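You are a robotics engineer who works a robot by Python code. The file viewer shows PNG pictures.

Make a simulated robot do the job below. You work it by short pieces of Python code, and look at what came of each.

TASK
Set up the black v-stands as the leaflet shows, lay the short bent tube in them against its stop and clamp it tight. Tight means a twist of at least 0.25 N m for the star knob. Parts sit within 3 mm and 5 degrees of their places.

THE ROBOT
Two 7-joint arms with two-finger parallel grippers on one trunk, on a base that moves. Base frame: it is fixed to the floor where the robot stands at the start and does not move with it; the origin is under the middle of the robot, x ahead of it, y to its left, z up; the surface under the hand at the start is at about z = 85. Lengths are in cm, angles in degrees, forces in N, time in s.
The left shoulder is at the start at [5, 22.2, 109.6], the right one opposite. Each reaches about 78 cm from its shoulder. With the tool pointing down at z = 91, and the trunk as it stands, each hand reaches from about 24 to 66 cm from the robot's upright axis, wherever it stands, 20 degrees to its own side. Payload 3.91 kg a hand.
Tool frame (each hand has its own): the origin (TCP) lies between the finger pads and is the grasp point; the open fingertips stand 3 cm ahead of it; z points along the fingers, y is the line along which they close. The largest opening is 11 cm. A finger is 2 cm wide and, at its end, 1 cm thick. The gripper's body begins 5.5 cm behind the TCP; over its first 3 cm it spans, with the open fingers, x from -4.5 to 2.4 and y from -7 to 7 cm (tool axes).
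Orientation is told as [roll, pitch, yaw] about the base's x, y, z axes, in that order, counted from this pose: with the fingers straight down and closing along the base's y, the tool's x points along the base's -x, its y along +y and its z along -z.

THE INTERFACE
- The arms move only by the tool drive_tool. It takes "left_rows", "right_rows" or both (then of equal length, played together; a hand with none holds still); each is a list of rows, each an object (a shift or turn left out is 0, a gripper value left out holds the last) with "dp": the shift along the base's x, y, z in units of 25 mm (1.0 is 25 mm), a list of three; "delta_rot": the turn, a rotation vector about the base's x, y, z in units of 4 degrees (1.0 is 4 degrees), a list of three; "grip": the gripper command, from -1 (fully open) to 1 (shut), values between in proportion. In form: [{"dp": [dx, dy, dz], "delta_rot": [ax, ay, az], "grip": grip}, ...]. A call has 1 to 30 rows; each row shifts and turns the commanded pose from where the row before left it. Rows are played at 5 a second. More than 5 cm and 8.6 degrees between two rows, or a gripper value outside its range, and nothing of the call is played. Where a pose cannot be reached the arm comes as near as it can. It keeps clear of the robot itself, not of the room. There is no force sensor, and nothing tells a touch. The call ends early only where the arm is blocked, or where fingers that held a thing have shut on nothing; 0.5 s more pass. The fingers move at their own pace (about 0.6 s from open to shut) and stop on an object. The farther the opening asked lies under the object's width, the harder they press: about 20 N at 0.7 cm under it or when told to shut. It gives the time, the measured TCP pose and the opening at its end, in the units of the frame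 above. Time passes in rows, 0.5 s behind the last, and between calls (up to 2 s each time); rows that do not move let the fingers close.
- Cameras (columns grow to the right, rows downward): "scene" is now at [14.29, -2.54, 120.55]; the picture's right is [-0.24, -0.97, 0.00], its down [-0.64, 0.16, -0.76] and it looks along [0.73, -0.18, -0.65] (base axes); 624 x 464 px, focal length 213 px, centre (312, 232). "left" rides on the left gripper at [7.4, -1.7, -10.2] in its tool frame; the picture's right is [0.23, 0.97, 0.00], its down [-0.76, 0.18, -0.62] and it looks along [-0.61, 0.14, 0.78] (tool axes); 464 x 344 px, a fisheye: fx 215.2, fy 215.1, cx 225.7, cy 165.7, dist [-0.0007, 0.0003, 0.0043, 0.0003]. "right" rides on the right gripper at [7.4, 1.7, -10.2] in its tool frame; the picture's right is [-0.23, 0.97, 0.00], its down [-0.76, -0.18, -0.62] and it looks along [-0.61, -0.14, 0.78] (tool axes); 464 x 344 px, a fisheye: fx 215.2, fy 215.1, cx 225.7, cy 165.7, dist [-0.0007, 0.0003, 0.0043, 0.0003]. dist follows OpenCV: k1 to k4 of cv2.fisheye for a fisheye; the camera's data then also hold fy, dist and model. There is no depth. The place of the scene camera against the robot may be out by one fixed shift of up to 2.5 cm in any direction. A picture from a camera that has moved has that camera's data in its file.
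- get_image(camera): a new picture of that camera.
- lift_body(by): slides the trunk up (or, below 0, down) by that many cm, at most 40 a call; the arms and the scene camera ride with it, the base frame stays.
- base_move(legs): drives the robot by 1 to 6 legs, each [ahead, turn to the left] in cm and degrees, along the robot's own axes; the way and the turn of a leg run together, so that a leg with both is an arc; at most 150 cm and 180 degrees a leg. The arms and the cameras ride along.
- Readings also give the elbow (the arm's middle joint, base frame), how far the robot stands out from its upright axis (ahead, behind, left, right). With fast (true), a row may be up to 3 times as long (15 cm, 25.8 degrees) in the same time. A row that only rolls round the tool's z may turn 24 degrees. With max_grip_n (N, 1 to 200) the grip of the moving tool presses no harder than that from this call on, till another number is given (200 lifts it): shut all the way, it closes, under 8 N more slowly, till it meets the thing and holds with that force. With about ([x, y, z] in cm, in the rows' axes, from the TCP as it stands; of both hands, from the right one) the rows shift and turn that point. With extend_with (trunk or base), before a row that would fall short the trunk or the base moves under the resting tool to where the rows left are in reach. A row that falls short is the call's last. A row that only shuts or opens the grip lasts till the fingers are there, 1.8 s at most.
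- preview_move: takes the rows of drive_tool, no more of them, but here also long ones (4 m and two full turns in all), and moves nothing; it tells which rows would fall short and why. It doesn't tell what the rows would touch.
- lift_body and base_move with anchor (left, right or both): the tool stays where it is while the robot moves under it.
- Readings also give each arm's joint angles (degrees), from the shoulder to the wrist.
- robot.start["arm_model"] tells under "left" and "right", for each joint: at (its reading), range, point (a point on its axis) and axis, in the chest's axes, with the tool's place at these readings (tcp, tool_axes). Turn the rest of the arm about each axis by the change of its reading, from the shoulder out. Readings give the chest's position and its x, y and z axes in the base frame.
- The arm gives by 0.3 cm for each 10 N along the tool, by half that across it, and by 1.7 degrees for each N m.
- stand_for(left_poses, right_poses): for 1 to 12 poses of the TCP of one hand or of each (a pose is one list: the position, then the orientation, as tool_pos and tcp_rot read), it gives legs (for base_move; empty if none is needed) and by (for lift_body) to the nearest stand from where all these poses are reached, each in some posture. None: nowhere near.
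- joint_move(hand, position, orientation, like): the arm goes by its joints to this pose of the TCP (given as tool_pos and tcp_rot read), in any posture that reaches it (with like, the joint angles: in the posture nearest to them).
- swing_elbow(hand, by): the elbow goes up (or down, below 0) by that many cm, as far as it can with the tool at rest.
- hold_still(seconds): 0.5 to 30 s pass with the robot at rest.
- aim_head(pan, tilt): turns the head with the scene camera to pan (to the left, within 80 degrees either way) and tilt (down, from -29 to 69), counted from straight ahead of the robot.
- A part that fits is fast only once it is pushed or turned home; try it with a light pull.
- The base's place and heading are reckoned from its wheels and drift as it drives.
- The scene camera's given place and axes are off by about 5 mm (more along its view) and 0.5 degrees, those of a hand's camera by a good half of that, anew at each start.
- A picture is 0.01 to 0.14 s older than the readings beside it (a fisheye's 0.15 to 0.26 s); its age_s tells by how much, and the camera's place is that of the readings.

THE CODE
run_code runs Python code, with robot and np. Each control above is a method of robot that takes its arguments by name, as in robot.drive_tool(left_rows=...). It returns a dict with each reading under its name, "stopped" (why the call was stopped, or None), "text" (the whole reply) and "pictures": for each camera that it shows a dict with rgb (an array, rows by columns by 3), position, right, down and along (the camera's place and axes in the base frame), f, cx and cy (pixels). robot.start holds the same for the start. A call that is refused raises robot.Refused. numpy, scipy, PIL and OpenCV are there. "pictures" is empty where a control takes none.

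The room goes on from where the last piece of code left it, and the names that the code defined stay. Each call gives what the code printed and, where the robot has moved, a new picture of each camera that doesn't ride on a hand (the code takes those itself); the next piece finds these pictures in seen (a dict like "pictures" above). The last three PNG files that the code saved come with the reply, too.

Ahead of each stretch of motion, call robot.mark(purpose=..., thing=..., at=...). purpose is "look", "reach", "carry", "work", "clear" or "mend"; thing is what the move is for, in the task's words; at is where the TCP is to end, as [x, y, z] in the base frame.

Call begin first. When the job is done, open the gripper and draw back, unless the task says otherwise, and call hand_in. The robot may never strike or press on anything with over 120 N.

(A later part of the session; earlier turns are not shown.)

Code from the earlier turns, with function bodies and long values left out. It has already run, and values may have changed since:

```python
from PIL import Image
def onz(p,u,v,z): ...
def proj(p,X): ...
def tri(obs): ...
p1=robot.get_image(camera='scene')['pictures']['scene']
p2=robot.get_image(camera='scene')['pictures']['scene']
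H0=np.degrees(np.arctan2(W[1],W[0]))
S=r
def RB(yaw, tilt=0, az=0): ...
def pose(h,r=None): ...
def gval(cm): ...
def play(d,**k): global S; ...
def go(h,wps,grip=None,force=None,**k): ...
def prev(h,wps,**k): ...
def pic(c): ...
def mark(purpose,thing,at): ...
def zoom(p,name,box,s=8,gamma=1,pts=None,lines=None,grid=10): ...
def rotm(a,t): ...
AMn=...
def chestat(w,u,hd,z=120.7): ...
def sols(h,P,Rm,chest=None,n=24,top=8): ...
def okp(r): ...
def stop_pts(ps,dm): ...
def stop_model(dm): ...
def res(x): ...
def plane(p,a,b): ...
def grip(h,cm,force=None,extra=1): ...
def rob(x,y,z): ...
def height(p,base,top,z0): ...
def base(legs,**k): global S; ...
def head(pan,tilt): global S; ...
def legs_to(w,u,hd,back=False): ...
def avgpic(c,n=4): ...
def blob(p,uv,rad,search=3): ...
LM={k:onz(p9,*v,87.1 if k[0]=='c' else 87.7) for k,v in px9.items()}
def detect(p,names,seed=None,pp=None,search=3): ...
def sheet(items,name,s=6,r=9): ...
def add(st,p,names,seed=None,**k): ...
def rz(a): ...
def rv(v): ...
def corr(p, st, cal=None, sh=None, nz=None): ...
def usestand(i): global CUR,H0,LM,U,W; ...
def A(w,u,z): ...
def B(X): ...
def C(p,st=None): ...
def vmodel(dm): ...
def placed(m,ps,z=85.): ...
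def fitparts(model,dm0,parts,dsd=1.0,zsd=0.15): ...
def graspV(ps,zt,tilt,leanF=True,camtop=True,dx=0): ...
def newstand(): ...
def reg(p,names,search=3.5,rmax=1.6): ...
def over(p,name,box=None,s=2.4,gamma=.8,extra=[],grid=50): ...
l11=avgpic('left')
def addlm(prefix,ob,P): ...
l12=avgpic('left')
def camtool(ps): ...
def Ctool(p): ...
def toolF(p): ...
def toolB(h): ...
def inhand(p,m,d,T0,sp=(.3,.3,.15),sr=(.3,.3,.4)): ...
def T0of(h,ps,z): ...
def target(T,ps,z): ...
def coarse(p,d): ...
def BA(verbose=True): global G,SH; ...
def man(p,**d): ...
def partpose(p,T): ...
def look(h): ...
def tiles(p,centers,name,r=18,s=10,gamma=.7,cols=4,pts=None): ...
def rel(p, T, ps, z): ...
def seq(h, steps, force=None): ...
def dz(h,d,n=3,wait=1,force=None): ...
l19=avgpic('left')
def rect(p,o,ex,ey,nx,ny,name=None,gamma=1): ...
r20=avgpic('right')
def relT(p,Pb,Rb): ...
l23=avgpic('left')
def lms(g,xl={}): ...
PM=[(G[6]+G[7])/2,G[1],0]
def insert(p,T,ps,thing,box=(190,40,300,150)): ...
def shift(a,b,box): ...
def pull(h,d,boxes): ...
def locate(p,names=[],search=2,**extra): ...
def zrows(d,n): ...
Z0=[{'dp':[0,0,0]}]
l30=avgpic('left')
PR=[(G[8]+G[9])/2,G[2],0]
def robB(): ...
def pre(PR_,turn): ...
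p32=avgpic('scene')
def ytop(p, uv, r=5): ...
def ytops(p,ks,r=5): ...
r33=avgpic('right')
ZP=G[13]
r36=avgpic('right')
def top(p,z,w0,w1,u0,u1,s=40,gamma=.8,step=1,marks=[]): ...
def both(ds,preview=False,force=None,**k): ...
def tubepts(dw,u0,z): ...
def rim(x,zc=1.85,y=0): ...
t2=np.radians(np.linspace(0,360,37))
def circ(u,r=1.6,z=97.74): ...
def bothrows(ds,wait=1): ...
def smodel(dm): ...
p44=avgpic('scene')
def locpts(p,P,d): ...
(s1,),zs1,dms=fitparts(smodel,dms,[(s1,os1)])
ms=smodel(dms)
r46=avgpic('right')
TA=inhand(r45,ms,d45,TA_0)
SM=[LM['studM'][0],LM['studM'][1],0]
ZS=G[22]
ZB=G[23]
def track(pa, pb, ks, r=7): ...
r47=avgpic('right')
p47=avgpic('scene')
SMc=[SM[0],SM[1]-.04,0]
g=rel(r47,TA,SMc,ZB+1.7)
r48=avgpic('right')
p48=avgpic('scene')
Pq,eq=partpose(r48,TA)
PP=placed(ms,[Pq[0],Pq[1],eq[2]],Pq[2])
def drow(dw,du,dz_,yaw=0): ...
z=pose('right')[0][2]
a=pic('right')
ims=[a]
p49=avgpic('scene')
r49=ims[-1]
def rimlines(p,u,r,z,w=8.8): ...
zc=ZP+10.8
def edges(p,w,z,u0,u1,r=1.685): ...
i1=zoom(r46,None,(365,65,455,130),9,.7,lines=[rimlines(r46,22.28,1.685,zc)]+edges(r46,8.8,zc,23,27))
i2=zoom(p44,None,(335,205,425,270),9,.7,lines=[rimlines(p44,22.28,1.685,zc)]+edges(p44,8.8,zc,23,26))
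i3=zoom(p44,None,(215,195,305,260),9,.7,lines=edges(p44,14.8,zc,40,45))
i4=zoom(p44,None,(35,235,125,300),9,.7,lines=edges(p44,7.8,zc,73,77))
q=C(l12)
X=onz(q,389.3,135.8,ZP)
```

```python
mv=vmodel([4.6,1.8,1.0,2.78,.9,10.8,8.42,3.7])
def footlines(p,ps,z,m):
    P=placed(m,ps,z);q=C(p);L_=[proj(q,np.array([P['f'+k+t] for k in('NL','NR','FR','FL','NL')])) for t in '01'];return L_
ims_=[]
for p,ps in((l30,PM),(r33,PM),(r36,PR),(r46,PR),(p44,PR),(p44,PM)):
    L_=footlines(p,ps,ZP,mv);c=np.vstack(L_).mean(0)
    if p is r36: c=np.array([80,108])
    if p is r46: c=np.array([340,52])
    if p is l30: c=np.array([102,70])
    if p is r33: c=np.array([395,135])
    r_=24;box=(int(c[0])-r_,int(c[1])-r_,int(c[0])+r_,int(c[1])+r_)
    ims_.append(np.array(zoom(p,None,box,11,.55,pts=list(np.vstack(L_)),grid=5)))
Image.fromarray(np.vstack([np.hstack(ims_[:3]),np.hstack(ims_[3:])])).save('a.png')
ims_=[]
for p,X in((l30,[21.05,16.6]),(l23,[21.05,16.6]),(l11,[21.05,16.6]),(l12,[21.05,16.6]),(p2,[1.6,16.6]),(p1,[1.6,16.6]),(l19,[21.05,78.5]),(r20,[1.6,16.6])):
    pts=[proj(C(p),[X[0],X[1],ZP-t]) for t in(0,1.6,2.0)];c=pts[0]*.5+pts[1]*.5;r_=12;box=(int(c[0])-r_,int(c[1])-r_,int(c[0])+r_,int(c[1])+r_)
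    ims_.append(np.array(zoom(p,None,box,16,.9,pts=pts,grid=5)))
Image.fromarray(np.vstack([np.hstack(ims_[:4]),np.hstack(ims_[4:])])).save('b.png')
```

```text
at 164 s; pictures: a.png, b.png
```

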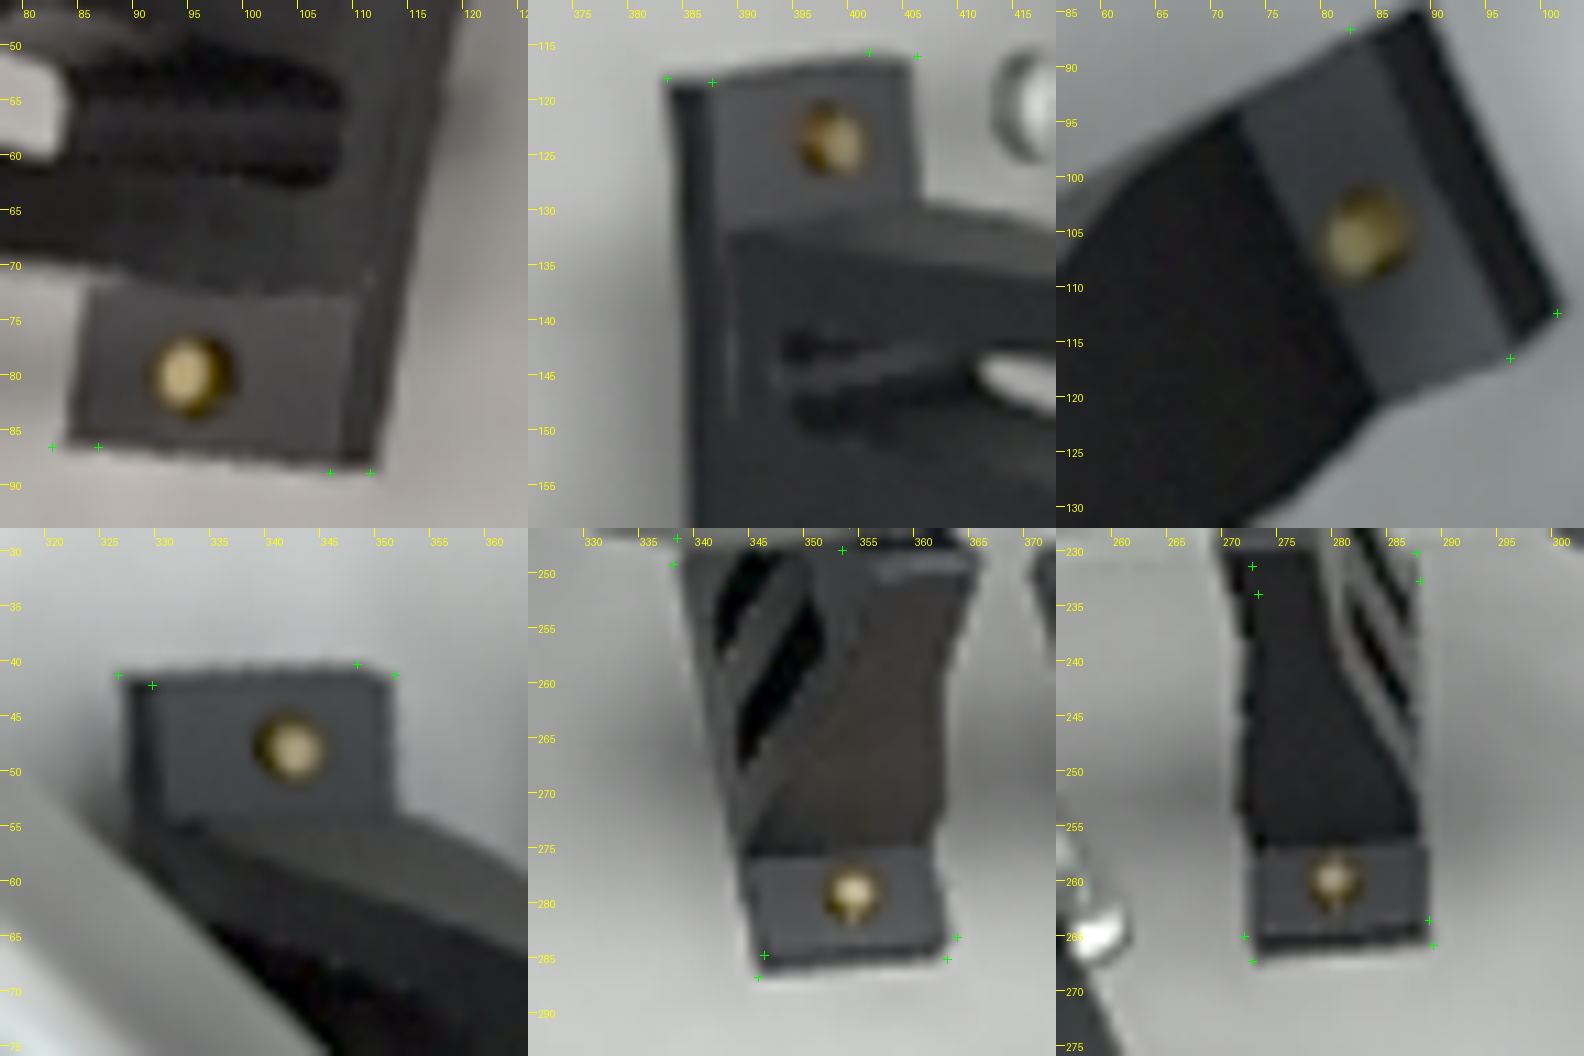

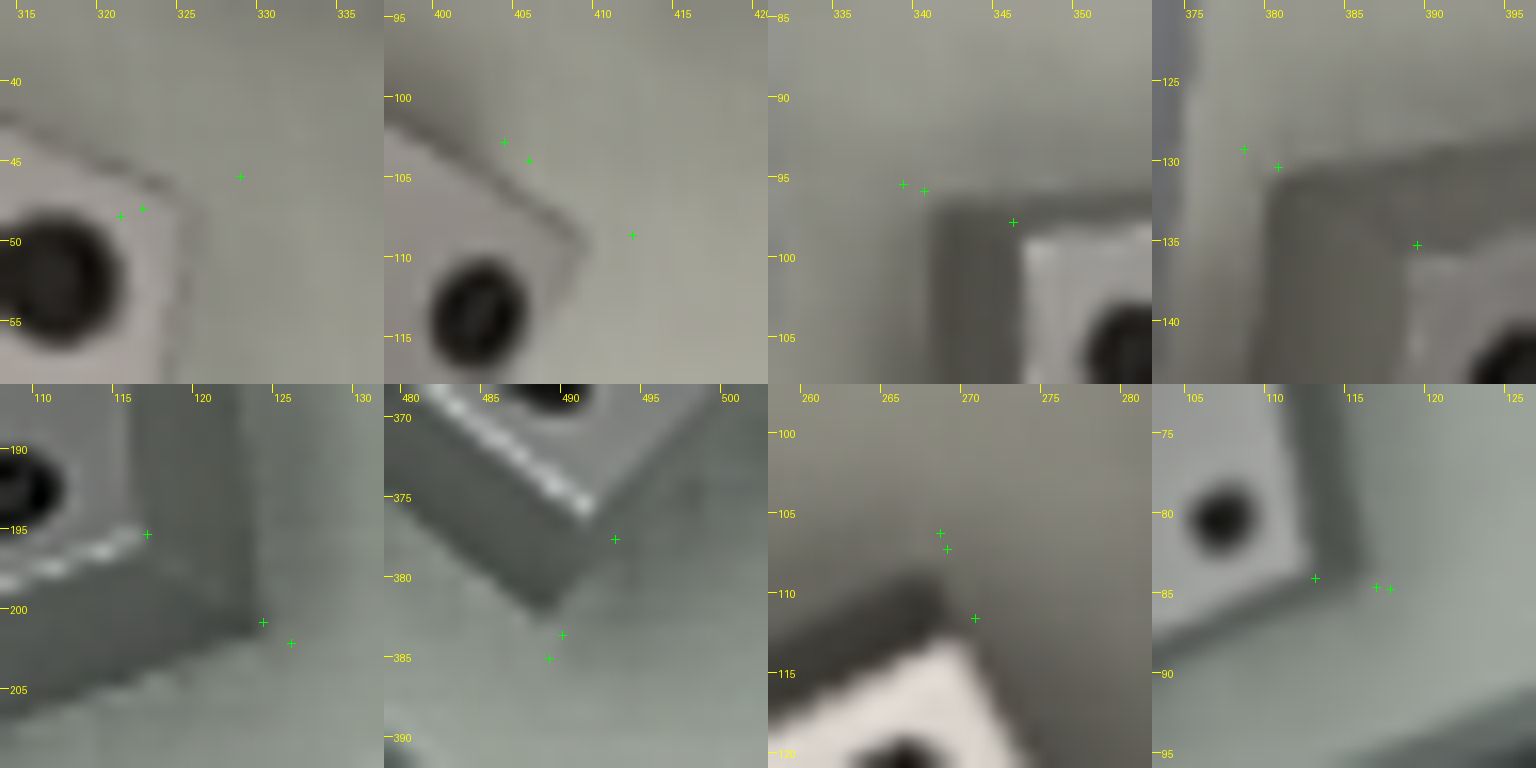

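```python
def T_(*o): X,e=tri([(C(p),u,v) for p,u,v in o]);return X.round(2),np.abs(e).max()
print('BRtop',T_((l30,325.8,47.3),(l23,409.8,109.2),(l11,347,99),(l12,389,136)))
print('FRtop',T_((p2,116.3,195.3),(p1,491.7,375.7),(r20,112.8,83.8),(r33,194.8,81.3),(l30,289.6,187)))
def zon(p,w,u,uv):
    zs=np.linspace(84,89,501);e=np.linalg.norm(proj(C(p),np.stack([zs*0+w,zs*0+u,zs],1))-uv,axis=1);return round(zs[e.argmin()],2),round(e.min(),1)
print('bottom',zon(l11,20.82,16.8,(341,96.3)),zon(l12,20.82,16.8,(380.2,131)),zon(p2,1.8,16.8,(124.2,201.7)),zon(p1,1.8,16.8,(488.8,383)))
print('foot NR0',T_((l30,112.3,88.8),(r33,383.5,118),(p44,289.2,266)),'NL1',T_((l30,83.7,86.3),(r33,405.8,116),(p44,272.3,264.7)))
print('mid far corners top',T_((r46,210,14.3),(l30,98,13),),T_((r46,238,8.3),(l30,123.5,12.3),(r33,389,183)))
print('pin base',zon(l23,*LM['Rb'][:2],(332.4,136.6)),zon(l23,*LM['Sb'][:2],(366.8,152.9)),zon(l30,*LM['Sb'][:2],(285.2,107.6)),'tops',LM['Rbt'])
```

```text
BRtop (array([20.78, 16.84, 86.66]), np.float64(0.4))
FRtop (array([ 1.89, 16.88, 86.74]), np.float64(0.4))
bottom (np.float64(84.98), np.float64(0.4)) (np.float64(84.99), np.float64(0.2)) (np.float64(85.07), np.float64(0.3)) (np.float64(85.07), np.float64(0.1))
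foot NR0 (array([10.21, 41.03, 86.85]), np.float64(0.4)) NL1 (array([10.24, 44.54, 87.93]), np.float64(0.5))
mid far corners top (array([19.37, 44.6 , 87.79]), np.float64(0.4)) (array([19.36, 41.1 , 87.81]), np.float64(0.5))
pin base (np.float64(86.79), np.float64(0.0)) (np.float64(86.77), np.float64(0.1)) (np.float64(86.75), np.float64(0.3)) tops [12.51 27.81 88.32]
at 164 s; pictures: none, as the robot has not moved
```

```python
P,Rm=pose('right')
mark('clear','orange strap',P+[0,0,6])
play({'right':zrows(0.55,2)+[{'grip':gval(4.6)}]})
go('right',[(P+[0,0,5],Rm),(A(11,36,109),RB(-165))],step=2.5,smooth=1)
p50=avgpic('scene');r50=avgpic('right');p50['st']=r50['st']=CUR;p50['nz']=p32['nz']
lg=legs_to(-24.8,99,88)[:2];print(lg)
mark('reach','second orange strap',A(50.9,112.2,88.4))
base(lg);head(-72,35);newstand()
p51=avgpic('scene');r51=avgpic('right');p51['st']=r51['st']=CUR
over(p51,'a.png');over(r51,'r.png',(0,0,464,240),3.2);zoom(p50,'b.png',(20,130,460,340),3.3,.7,grid=50)
```

```text
t 164.6 stopped: None
  right B [ 11.11  47.81 102.93] rot [0.1, 0.2, 156.7] yawB 180.1 open 4.58 q [96.8, 4.9, -94.3, 92.2, -83.5, 86.1, 90.9] elbB [  9.73  19.23 123.42]
t 166.8 stopped: None
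  right B [ 11.13  36.03 108.81] rot [-0.1, 0.1, 171.1] yawB 194.5 open 4.58 q [101.3, 27.6, -87.7, 110.0, -78.1, 93.4, 72.6] elbB [  7.58   7.5  125.45]
[[0, np.float64(84.10279929007942)], [np.float64(59.61453829376897), 0]]
base [-25.93  97.93   0.  ] 89.0 [47.4, 29.3, 56.3, 39.8]
t 173.9 stopped: None
  left B [-52.18 129.09 111.05] rot [-0.7, -0.1, 151.7] yawB 175.1 open 4.96 q [105.1, 73.0, -83.2, 131.7, -72.9, 102.3, -33.2] elbB [-75.84 114.15 123.22]
  right B [-19.72 135.11 108.77] rot [-0.2, 0.1, -103.3] yawB -79.9 open 4.58 q [101.3, 27.6, -87.6, 110.1, -78.1, 93.4, 72.2] elbB [  8.42 129.21 125.5 ]
at 176 s; pictures: scene, a.png, r.png, b.png
```

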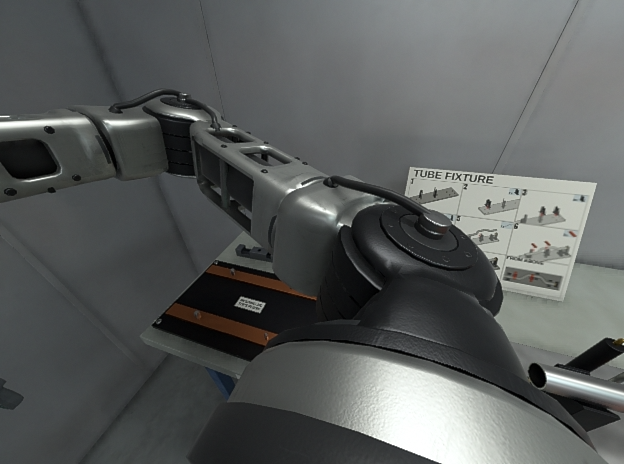

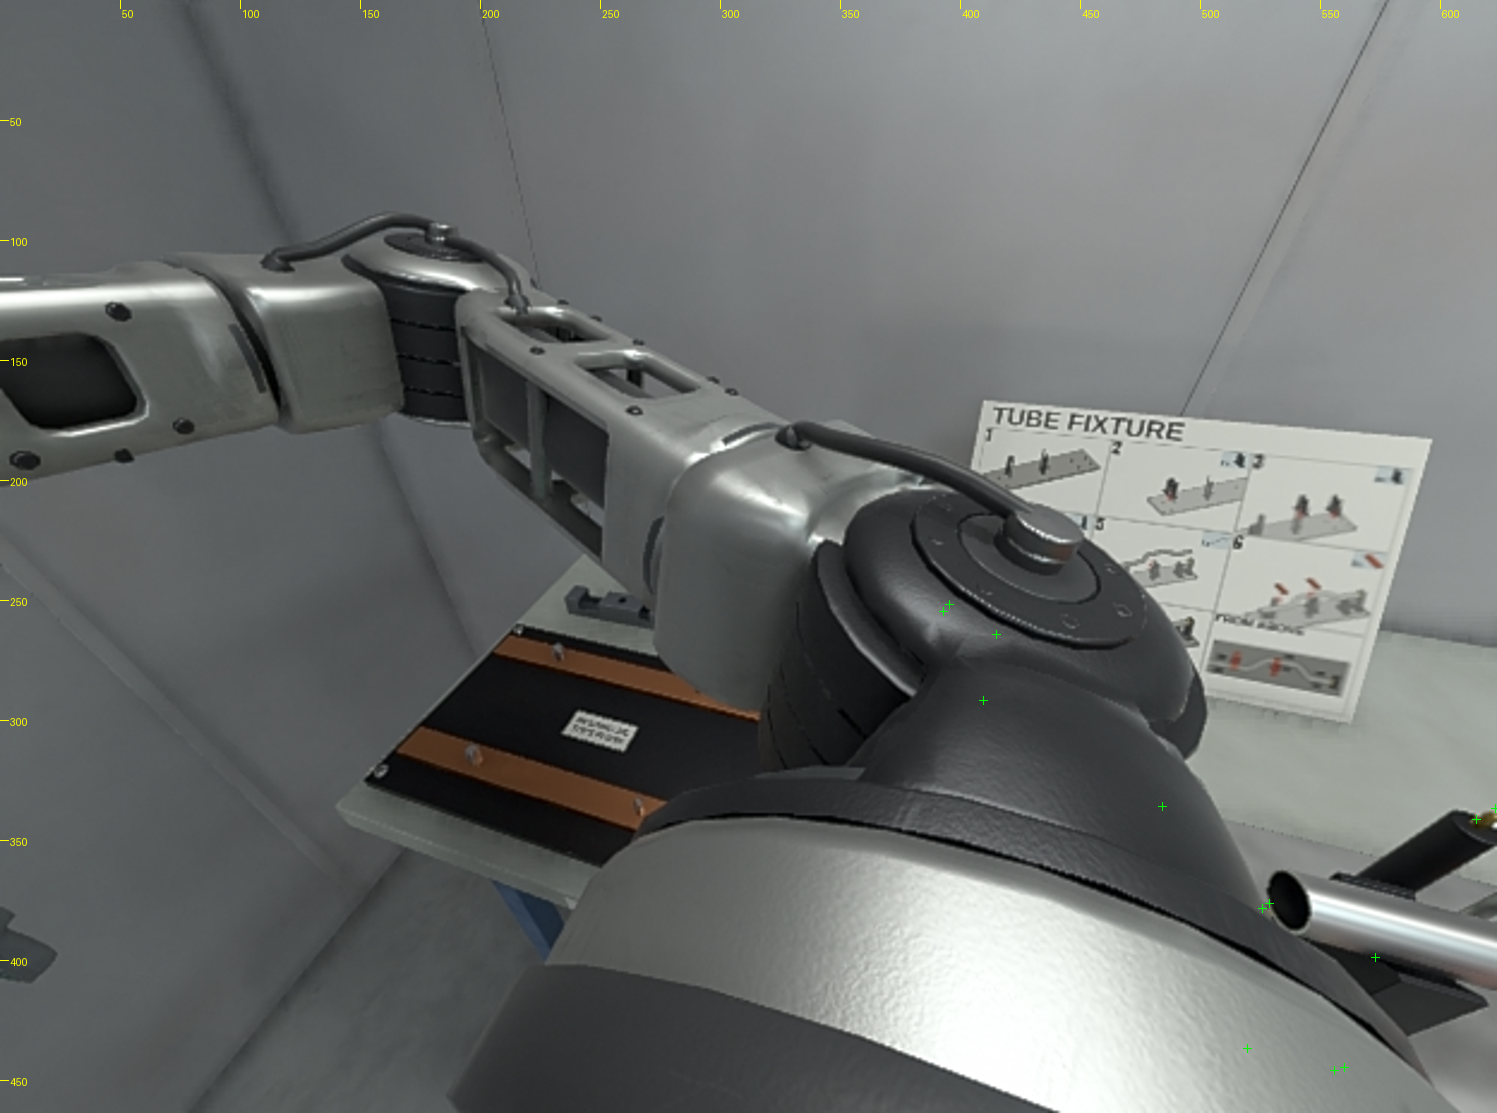

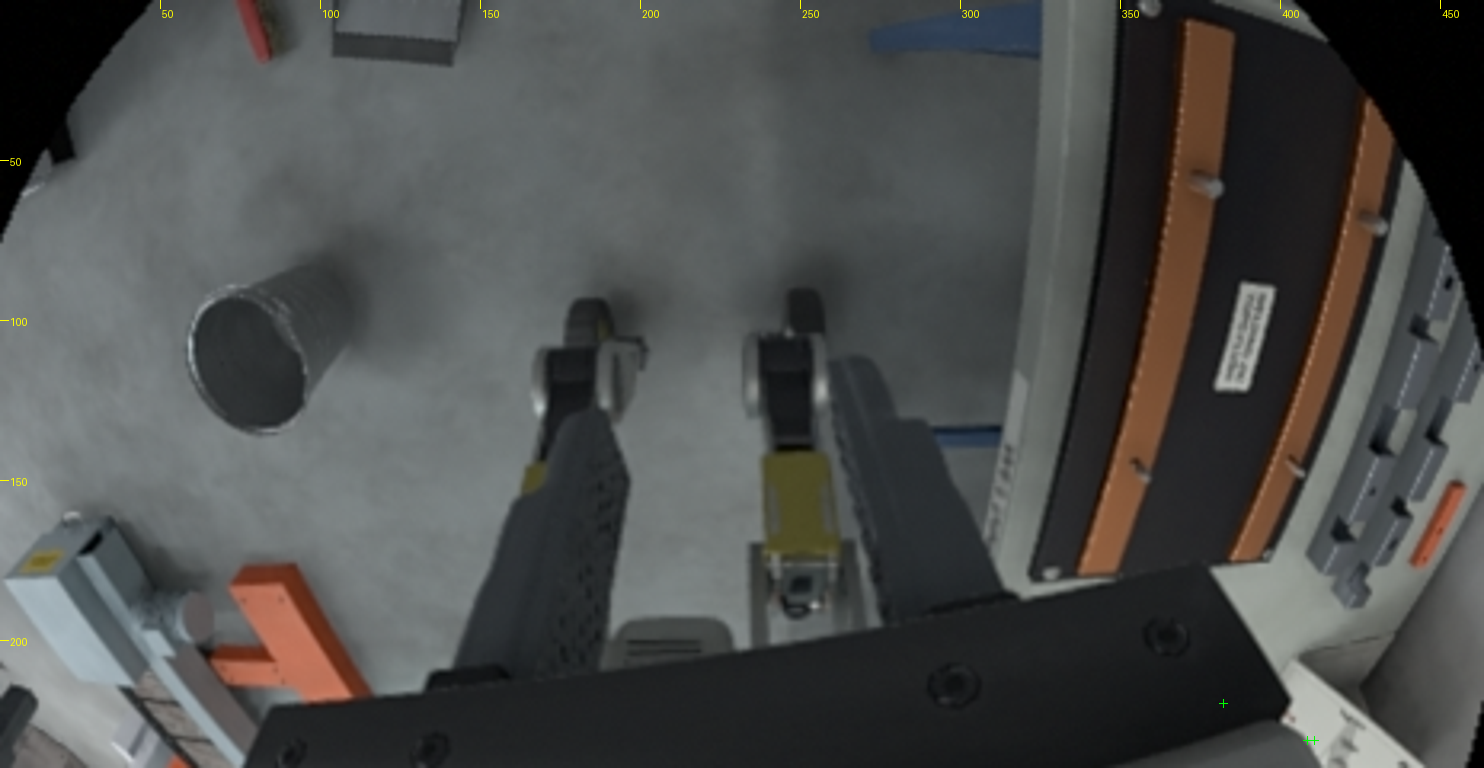

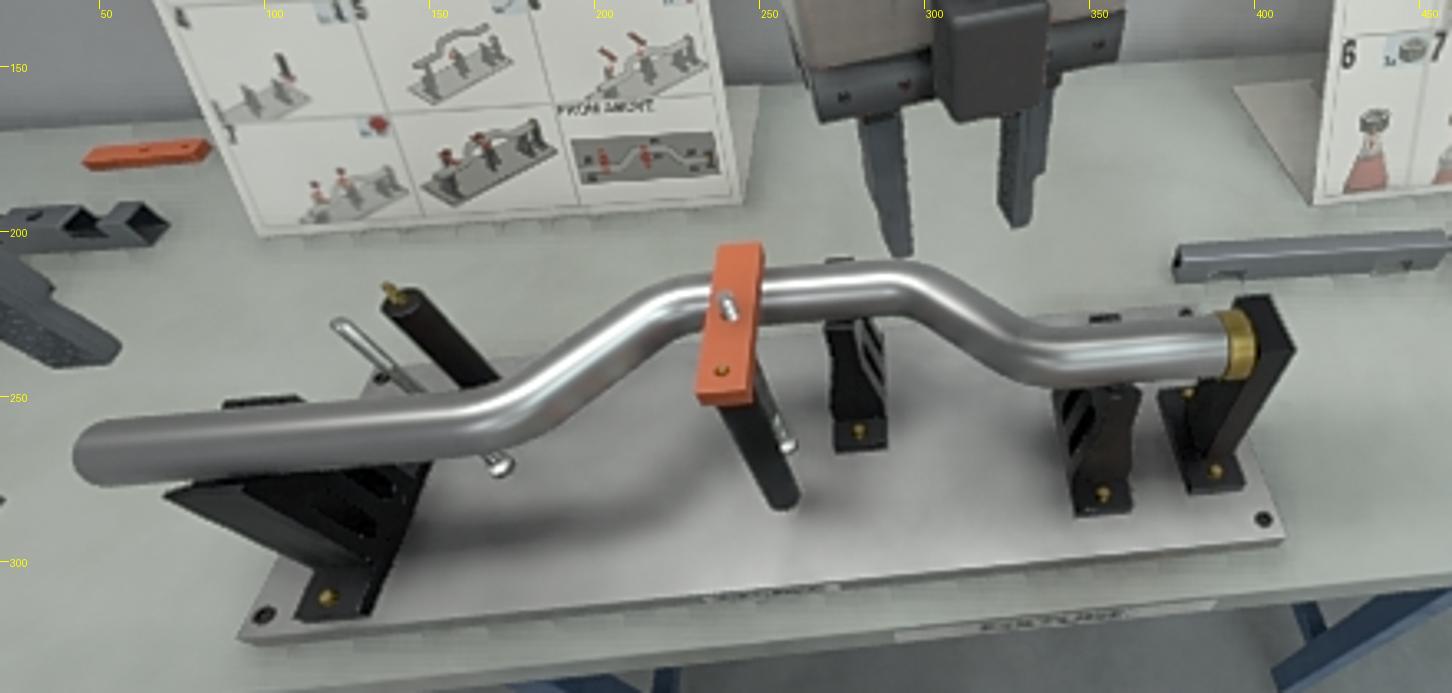

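```python
print(onz(C(r51),449.5,164,86.1),onz(C(r51),319,100,85),onz(C(p51),563.5,300.5,85))
wps=[(A(18,135,103),RB(-175)),(A(46,112.6,96),RB(90))]
if okp(prev('right',wps+[(A(51,112.2,88.3),None)])):
    go('right',wps)
```

```text
[ 47.76 113.51  86.1 ] [ -4.   129.48  85.  ] [38.18 53.32 85.  ]
28 every row is in reach
t 181.3 stopped: None
  right B [ 46.13 112.56  96.17] rot [0.1, -0.3, 66.8] yawB 90.2 open 4.58 q [95.5, 110.8, -102.2, 66.7, -88.8, 82.7, 135.0] elbB [ 24.66  93.67 118.58]
at 181 s; pictures: scene
```

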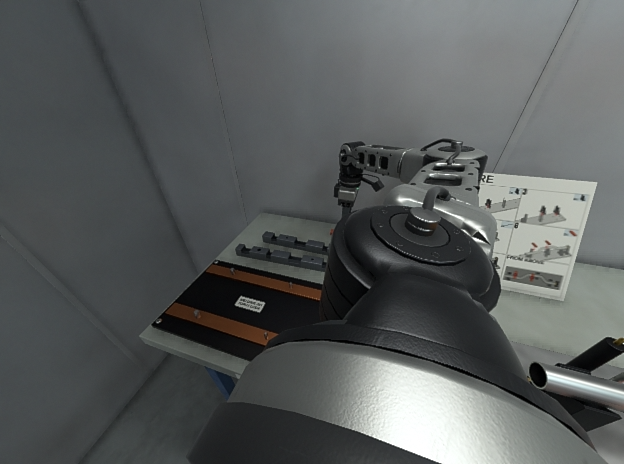

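```python
r52=avgpic('right');p52=avgpic('scene');r52['st']=p52['st']=CUR
over(r52,'r.png',(0,0,464,240),3.2);zoom(r52,'a.png',(125,40,215,165),8,.9);zoom(p52,'b.png',(280,150,420,270),8,.8)
```

```text
at 181 s; pictures: r.png, a.png, b.png
```

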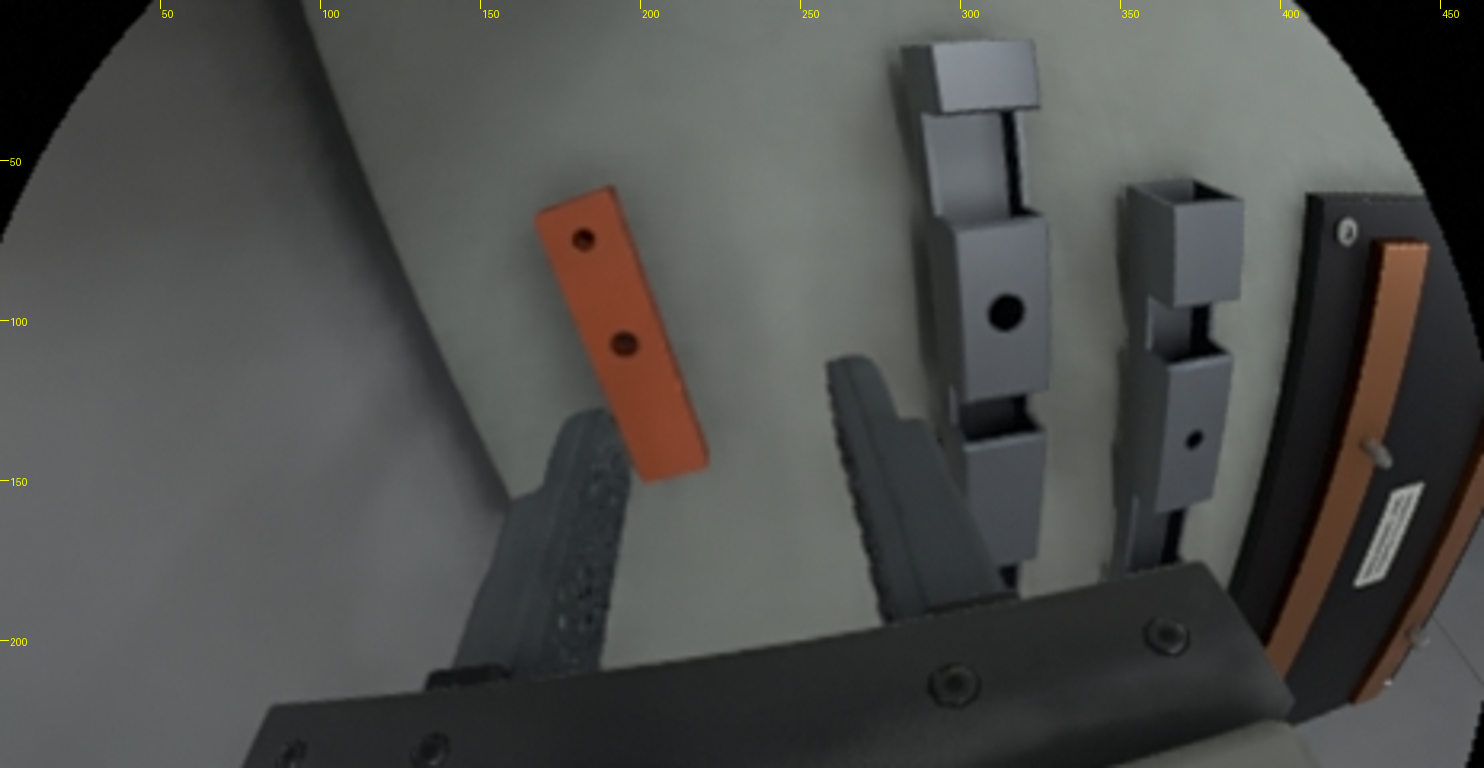

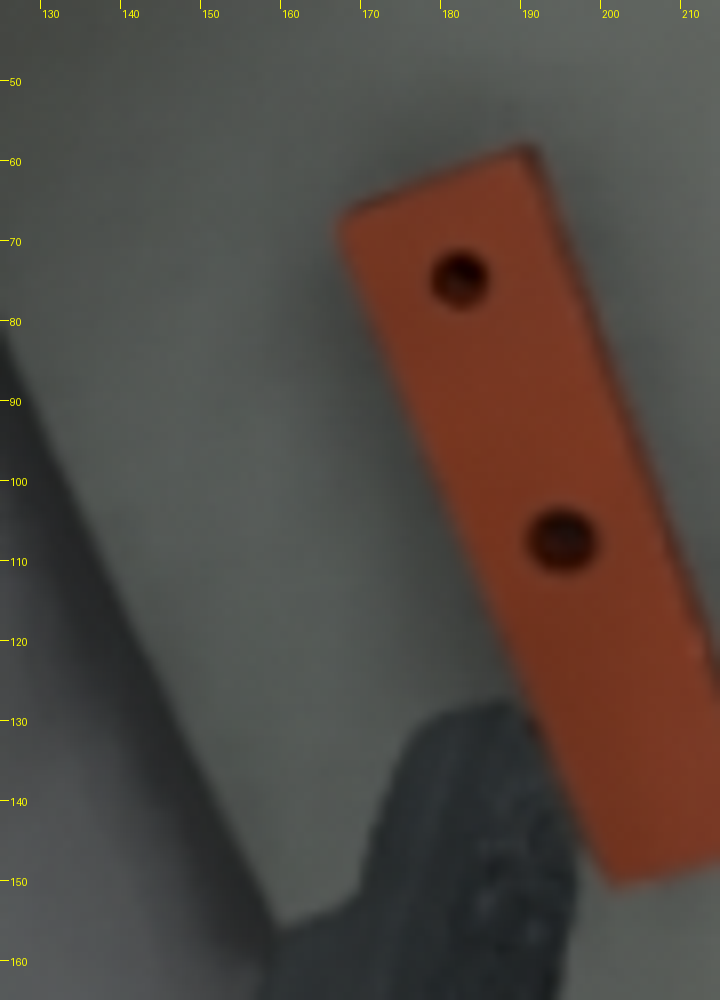

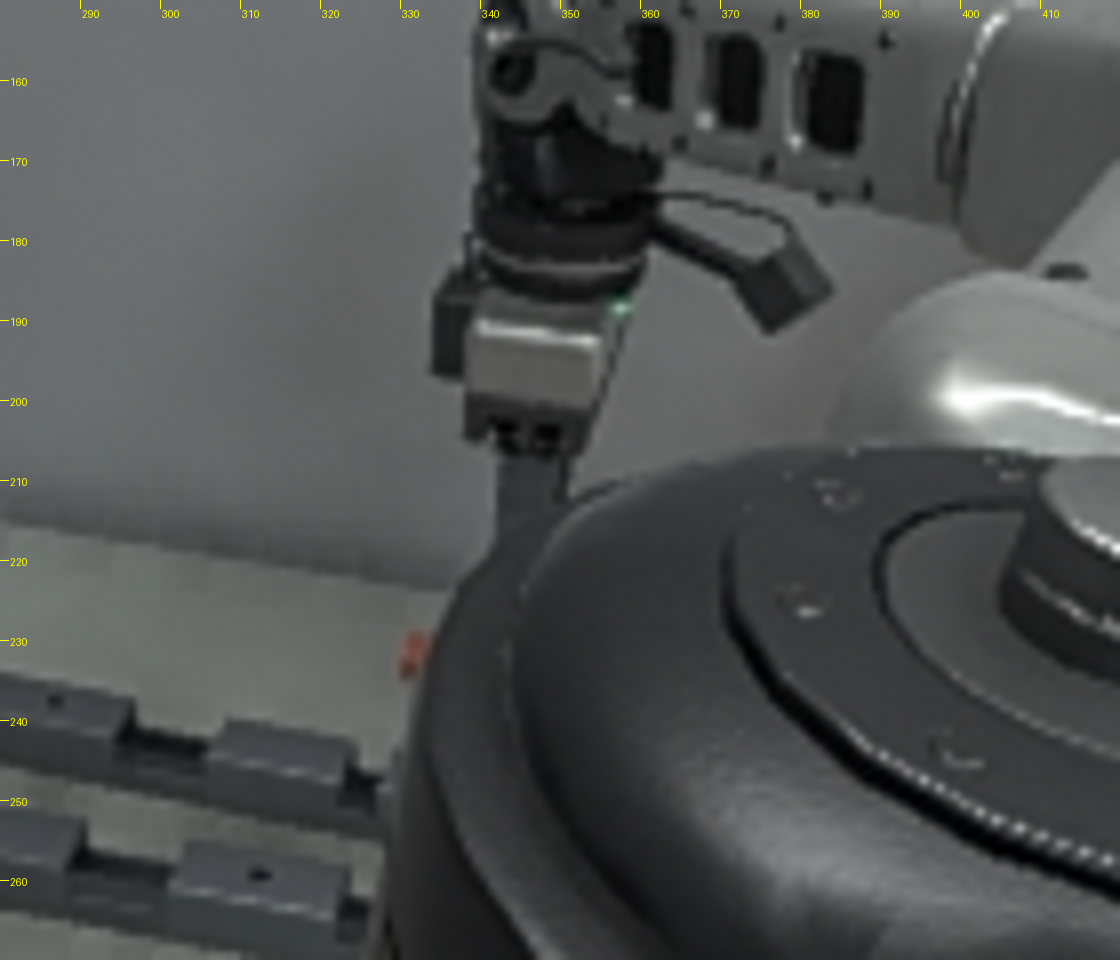

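```python
d52=dict(hR1=(166.7,67.5),hL1=(190,58.7),nR1=(201.3,151.3),nL1=(221,146),c=(195.3,107.4),e=(182.5,74.8))
(s2,),zs2,dms2=fitparts(smodel,dms,[([50,112,90],[(r52,d52)])],dsd=.02,zsd=.5)
q=C(r52);print([onz(q,u,v,85) for u,v in[(125.5,81),(143,120),(159.5,155)]])
```

```text
poses [[ 49.25 112.98  92.88]] z 85.15 dm [5.18 4.77 1.19 1.1  3.6 ] 
res px [-0.2 -0.   0.2  0.4 -0.2 -0.2  0.4  0.1 -0.2  0.  -0.  -0.3]
[array([ 55.88, 108.34,  85.  ]), array([ 55.81, 113.28,  85.  ]), array([ 55.81, 118.34,  85.  ])]
at 181 s; pictures: none, as the robot has not moved
```

```python
q=C(p47);Pt,Rt=toolF(r47)
pts=[proj(q,Pt+Rt@np.array([-2.4,y,z])) for y in(-6,6) for z in(-5.5,-7.5,-11)]+[proj(q,Pt+Rt@np.array([0,y,z])) for y in(-5,5) for z in(-13.5,-19)]
zoom(p47,'a.png',(100,0,300,230),4.5,.7,pts=pts,grid=20)
Rg=RB(s2[2],4,s2[2]-90);tip=A(s2[0],s2[1],85.7);Pg=tip-Rg[:,2]*2.78;print(B(Pg))
wps=[(Pg-Rg[:,2]*4,Rg),(Pg,Rg)];r=prev('right',wps,step=1.5,smooth=.4)
```

```text
[ 49.06 112.97  88.47]
8 every row is in reach
at 181 s; pictures: scene, a.png
```

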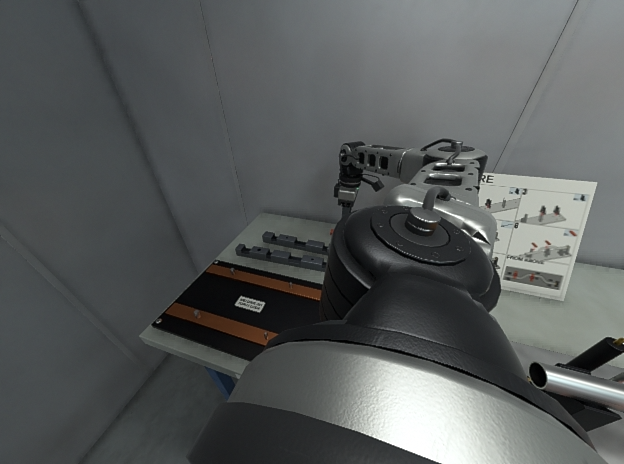

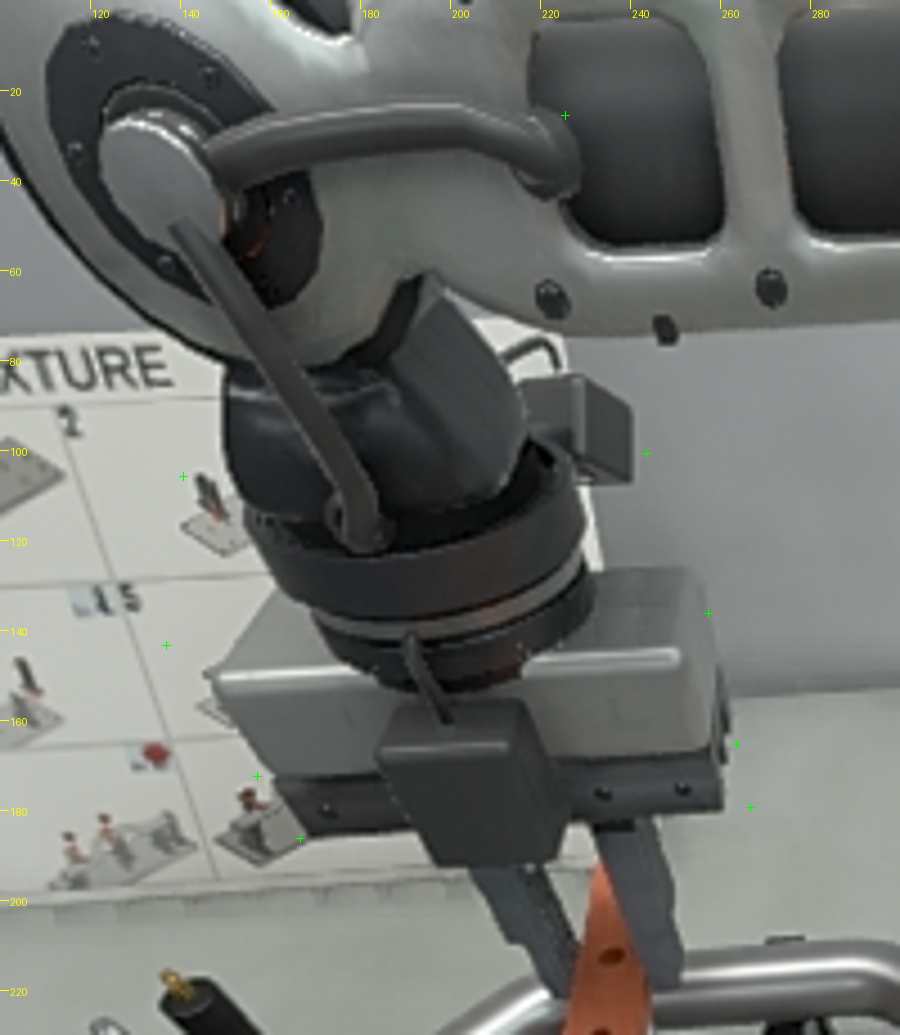

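```python
import inspect
print(s2,zs2,B(Pg),toolB('right'),robB())
```

```text
[ 49.25 112.98  92.88] 85.15095282182038 [ 49.06 112.97  88.47] (array([ 46.13, 112.56,  96.17]), array([[ 0.  , -1.  , -0.  ],
       [-1.  , -0.  ,  0.01],
       [-0.01,  0.  , -1.  ]])) (array([-25.92,  97.97,   0.  ]), np.float64(89.03777692859705))
at 181 s; pictures: none, as the robot has not moved
```

```python
mark('reach','second orange strap',Pg)
go('right',wps,grip=3.9,step=1.5,smooth=.4)
r53=avgpic('right');r53['st']=CUR
pts=[proj(C(r53),np.array([s2[0],s2[1],zs2])+rz(s2[2])@v) for v in ms.values()]
zoom(r53,'a.png',(100,80,400,320),4,.8,pts=pts,grid=20)
print(toolB('right'),ms)
```

```text
t 183.3 stopped: None
  right B [ 49.2  113.11  88.37] rot [-4.1, 0.3, 69.1] yawB 92.5 open 3.87 q [97.1, 100.9, -127.5, 53.0, -74.5, 62.0, 126.4] elbB [ 25.75  98.47 118.66]
(array([ 49.2 , 113.11,  88.37]), array([[ 0.04, -1.  ,  0.07],
       [-1.  , -0.04, -0.  ],
       [ 0.01, -0.07, -1.  ]])) {'c': array([0. , 0. , 1.1]), 'e': array([-3.6,  0. ,  1.1]), 'c0': array([0., 0., 0.]), 'e0': array([-3.6,  0. ,  0. ]), 'nL0': array([5.18, 1.2 , 0.  ]), 'nL1': array([5.18, 1.2 , 1.1 ]), 'nR0': array([ 5.18, -1.2 ,  0.  ]), 'nR1': array([ 5.18, -1.2 ,  1.1 ]), 'hL0': array([-4.76,  1.2 ,  0.  ]), 'hL1': array([-4.76,  1.2 ,  1.1 ]), 'hR0': array([-4.76, -1.2 ,  0.  ]), 'hR1': array([-4.76, -1.2 ,  1.1 ])}
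at 183 s; pictures: scene, a.png
```

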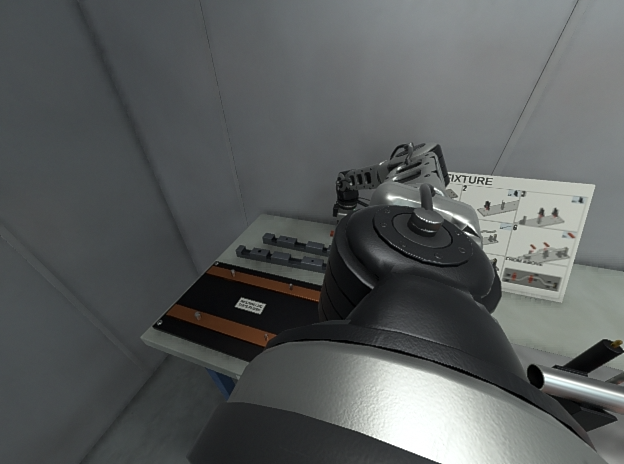

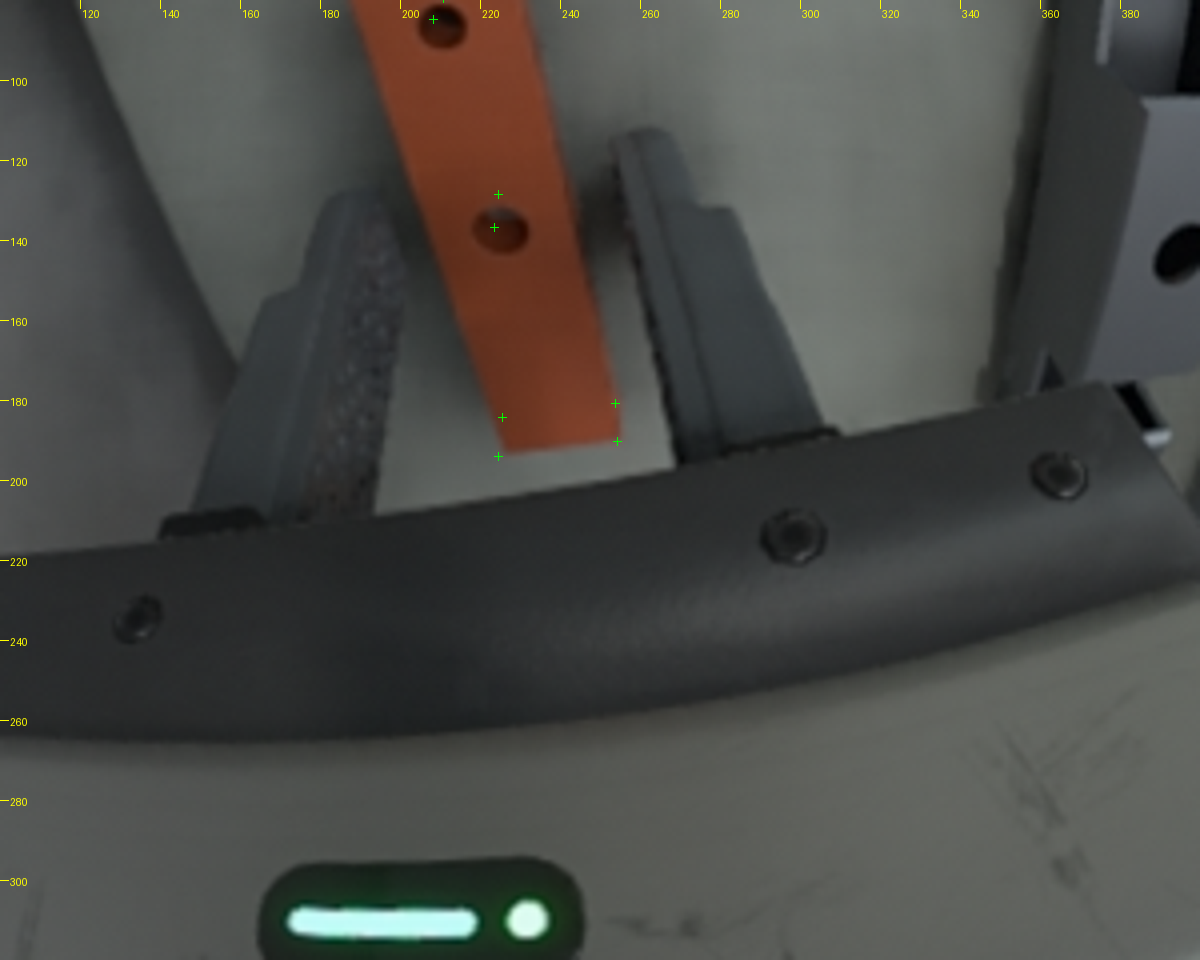

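```python
grip('right',0,force=200)
r54=avgpic('right');r54['st']=CUR
zoom(r54,'a.png',(150,30,300,210),6,.7,grid=10)
```

```text
t 184.0 stopped: None
  right B [ 49.19 113.11  88.39] rot [-4.0, 0.3, 69.1] yawB 92.5 open 2.37 q [97.1, 100.9, -127.4, 53.0, -74.5, 62.1, 126.4] elbB [ 25.75  98.47 118.66]
at 184 s; pictures: scene, a.png
```

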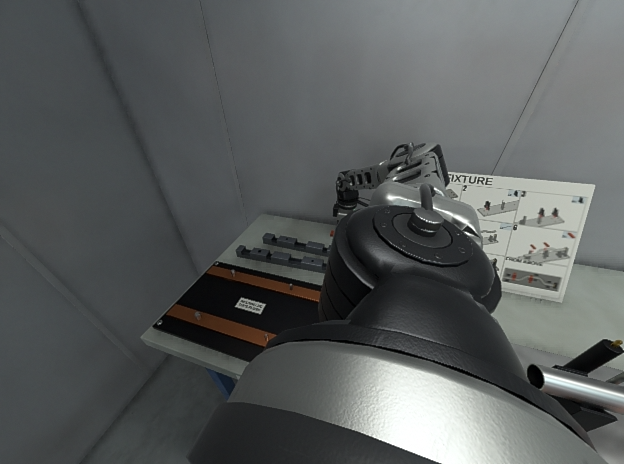

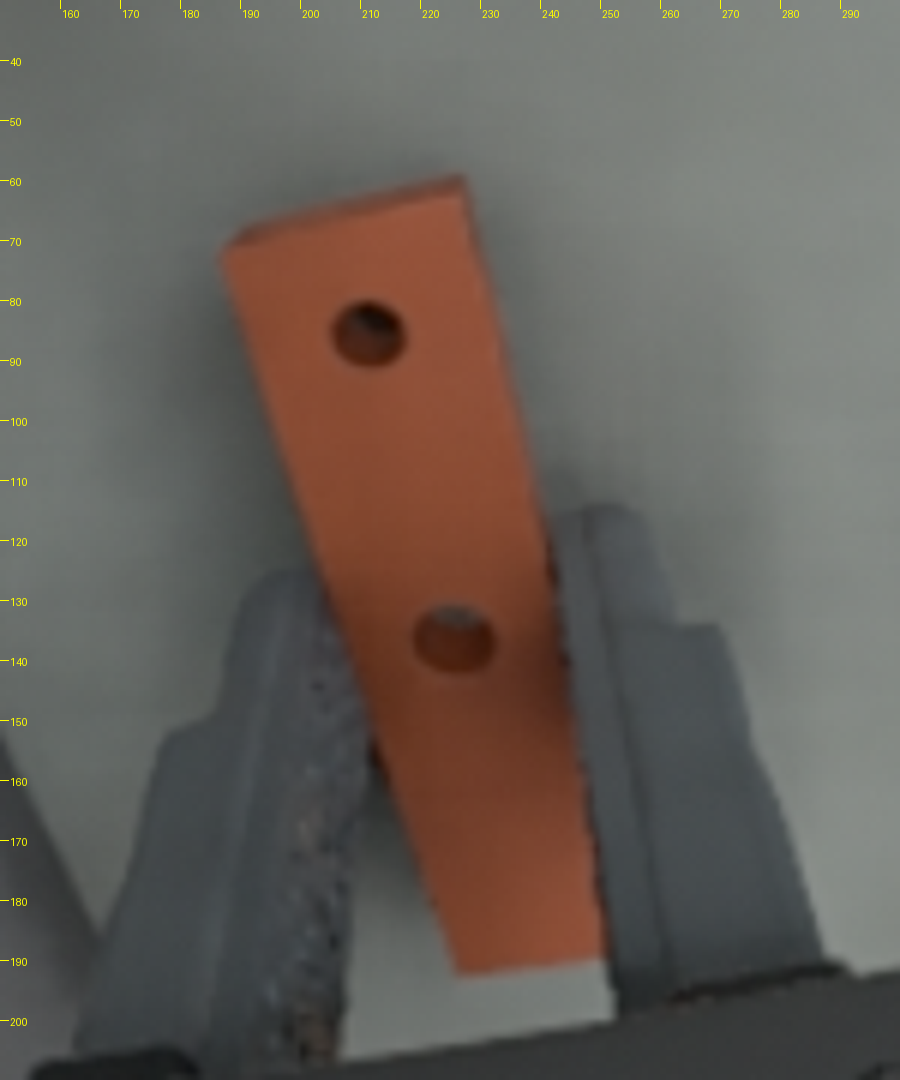

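```python
T0=(np.array([0,0,3.3]),np.diag([-1.,1,-1]))
d={'hR1':(186.2,71.7),'hL1':(228,61.8),'nR1':(226.1,193),'c':(225.7,136.4),'e':(211.5,85.6)}
T2=inhand(r54,ms,d,T0,sr=(2,.5,.5));print(T2)
print(S['stands out'])
print(AMn['right']['rg'])
for st in [(-25.9,25,89),(-25.9,18,89),(-26.5,42,35),(-26,25,50),(-26,30,35)]:
    print(st);sols('right',A(11.39,66.3,105),RB(180),chestat(*st),n=10,top=3)
```

```text
inhand corr [ 0.04 -0.05 -0.04  0.9   0.32 -0.11] res [ 0.1  0.2 -0.4 -0.  -0.2  0.1  0.2  0.1  0.3 -0.4]
(array([-0.04, -0.05,  3.34]), array([[-1.  , -0.  , -0.01],
       [-0.  ,  1.  , -0.02],
       [ 0.01, -0.02, -1.  ]]))
[36.4, 29.3, 56.3, 80.3]
[[ -66.  170.]
 [ -23.  147.]
 [-147.  147.]
 [   2.  144.]
 [-164.  164.]
 [-115.  115.]
 [-172.  172.]]
(-25.9, 25, 89)
0 28 [ 117.   70. -117.  103.  -81.   87.  120.] elb [ 24.  40. 125.]
4 16 [-50. 114.  46. 103. -76.  81. 118.] elb [ 23.  40. 128.]
2 0 [ 139.   -5.  147.  103. -146.  -48. -138.] elb [ -5.  51. 142.]
(-25.9, 18, 89)
0 30 [ 113.   57. -117.   84.  -77.   84.  112.] elb [ 21.  39. 127.]
4 7 [-59. 127.  49.  84. -70.  78. 111.] elb [ 20.  39. 129.]
3 3 [ 109.  -20.  112.   84. -110.  -78. -149.] elb [-12.  50. 129.]
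(-26.5, 42, 35)
0 36 [ 107.   14. -107.   88.  -72.   79.  104.] elb [ 17.  38. 129.]
1 0 [ 135.   -7. -147.   88.  -24.   52.   79.] elb [  6.  43. 140.]
5 0 [  72.   10.  -60.   88. -111.  115.  103.] elb [ 16.  40. 112.]
(-26, 25, 50)
0 25 [ 102.    2. -109.   51.  -69.   84.   96.] elb [ 12.  38. 126.]
1 0 [ 116.   -9. -147.   51.  -27.   70.   83.] elb [  7.  39. 132.]
5 0 [  72.   -8.  -36.   51. -144.  115.   86.] elb [  9.  40. 113.]
(-26, 30, 35)
0 11 [ 102.  -12. -107.   45.  -68.   85.   89.] elb [  9.  38. 126.]
5 0 [  72.  -23.  -33.   45. -153.  114.   78.] elb [  5.  40. 114.]
1 0 [ 116.  -23. -147.   45.  -21.   72.   76.] elb [  4.  39. 131.]
at 184 s; pictures: none, as the robot has not moved
```

```python
for st in [(-27,30,89)]:
    for z in (103,108):
        print(st,z);sols('right',A(11.39,63.1,z),RB(180),chestat(*st),n=1,top=1)
for st in [(-27,30,42),(-27,30,48)]:
    print(st)
    for nm,P,y in [('L',A(11.39,66.3,106),180),('M',A(11.2,47.8,106),180),('k1',A(3.7,-20.5,90),0),('k1hi',A(3.7,-20.5,104),0),('k2',A(18,-17,90),0),('k2hi',A(18,-17,104),0)]:
        print(nm,end=' ');sols('right',P,RB(y),chestat(*st),n=1,top=1)
P0,R0=pose('right')
wps=[(P0-R0[:,2]*4,R0),(A(40,115,99),RB(105)),(A(25,122,104),RB(140)),(A(12.5,131,108),RB(180))]
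r=prev('right',wps,step=3,smooth=.5)
```

```text
(-27, 30, 89) 103
0 24 [ 114.   87. -113.  120.  -88.   91.  122.] elb [ 25.  38. 121.]
(-27, 30, 89) 108
0 16 [ 120.   86. -108.  119.  -82.   99.  122.] elb [ 25.  38. 122.]
(-27, 30, 42)
L 0 23 [ 104.    0. -107.   57.  -69.   84.   95.] elb [ 12.  38. 127.]
M 0 34 [ 113.   36. -109.  110.  -74.   79.  111.] elb [ 20.  21. 130.]
k1 0 0 [  63.  147. -125.   99.  -66.   40.  156.] elb [-13. -11. 131.]
k1hi 0 0 [  15.  147. -119.  104.    2.   40.  106.] elb [ -2.  -1. 144.]
k2 0 0 [  66.  129. -113.   89.  -70.   50.  172.] elb [ -4. -12. 127.]
k2hi 0 0 [ 63. 141. -89.  94. -70.  73. 172.] elb [ -9. -11. 131.]
(-27, 30, 48)
L 0 32 [ 106.   11. -108.   67.  -70.   83.  100.] elb [ 15.  38. 128.]
M 0 28 [ 114.   45. -111.  116.  -76.   80.  115.] elb [ 21.  21. 129.]
k1 0 0 [  58.  147. -134.   95.  -47.   33.  140.] elb [ -8.  -9. 132.]
k1hi 0 0 [  20.  147. -130.  100.    5.   43.  101.] elb [ -1.  -0. 143.]
k2 0 3 [  75.  138. -117.   87.  -74.   55.  169.] elb [ -5. -11. 125.]
k2hi 0 0 [ 57. 147. -96.  91. -60.  66. 164.] elb [ -7.  -8. 134.]
30 every row is in reach
at 184 s; pictures: scene
```

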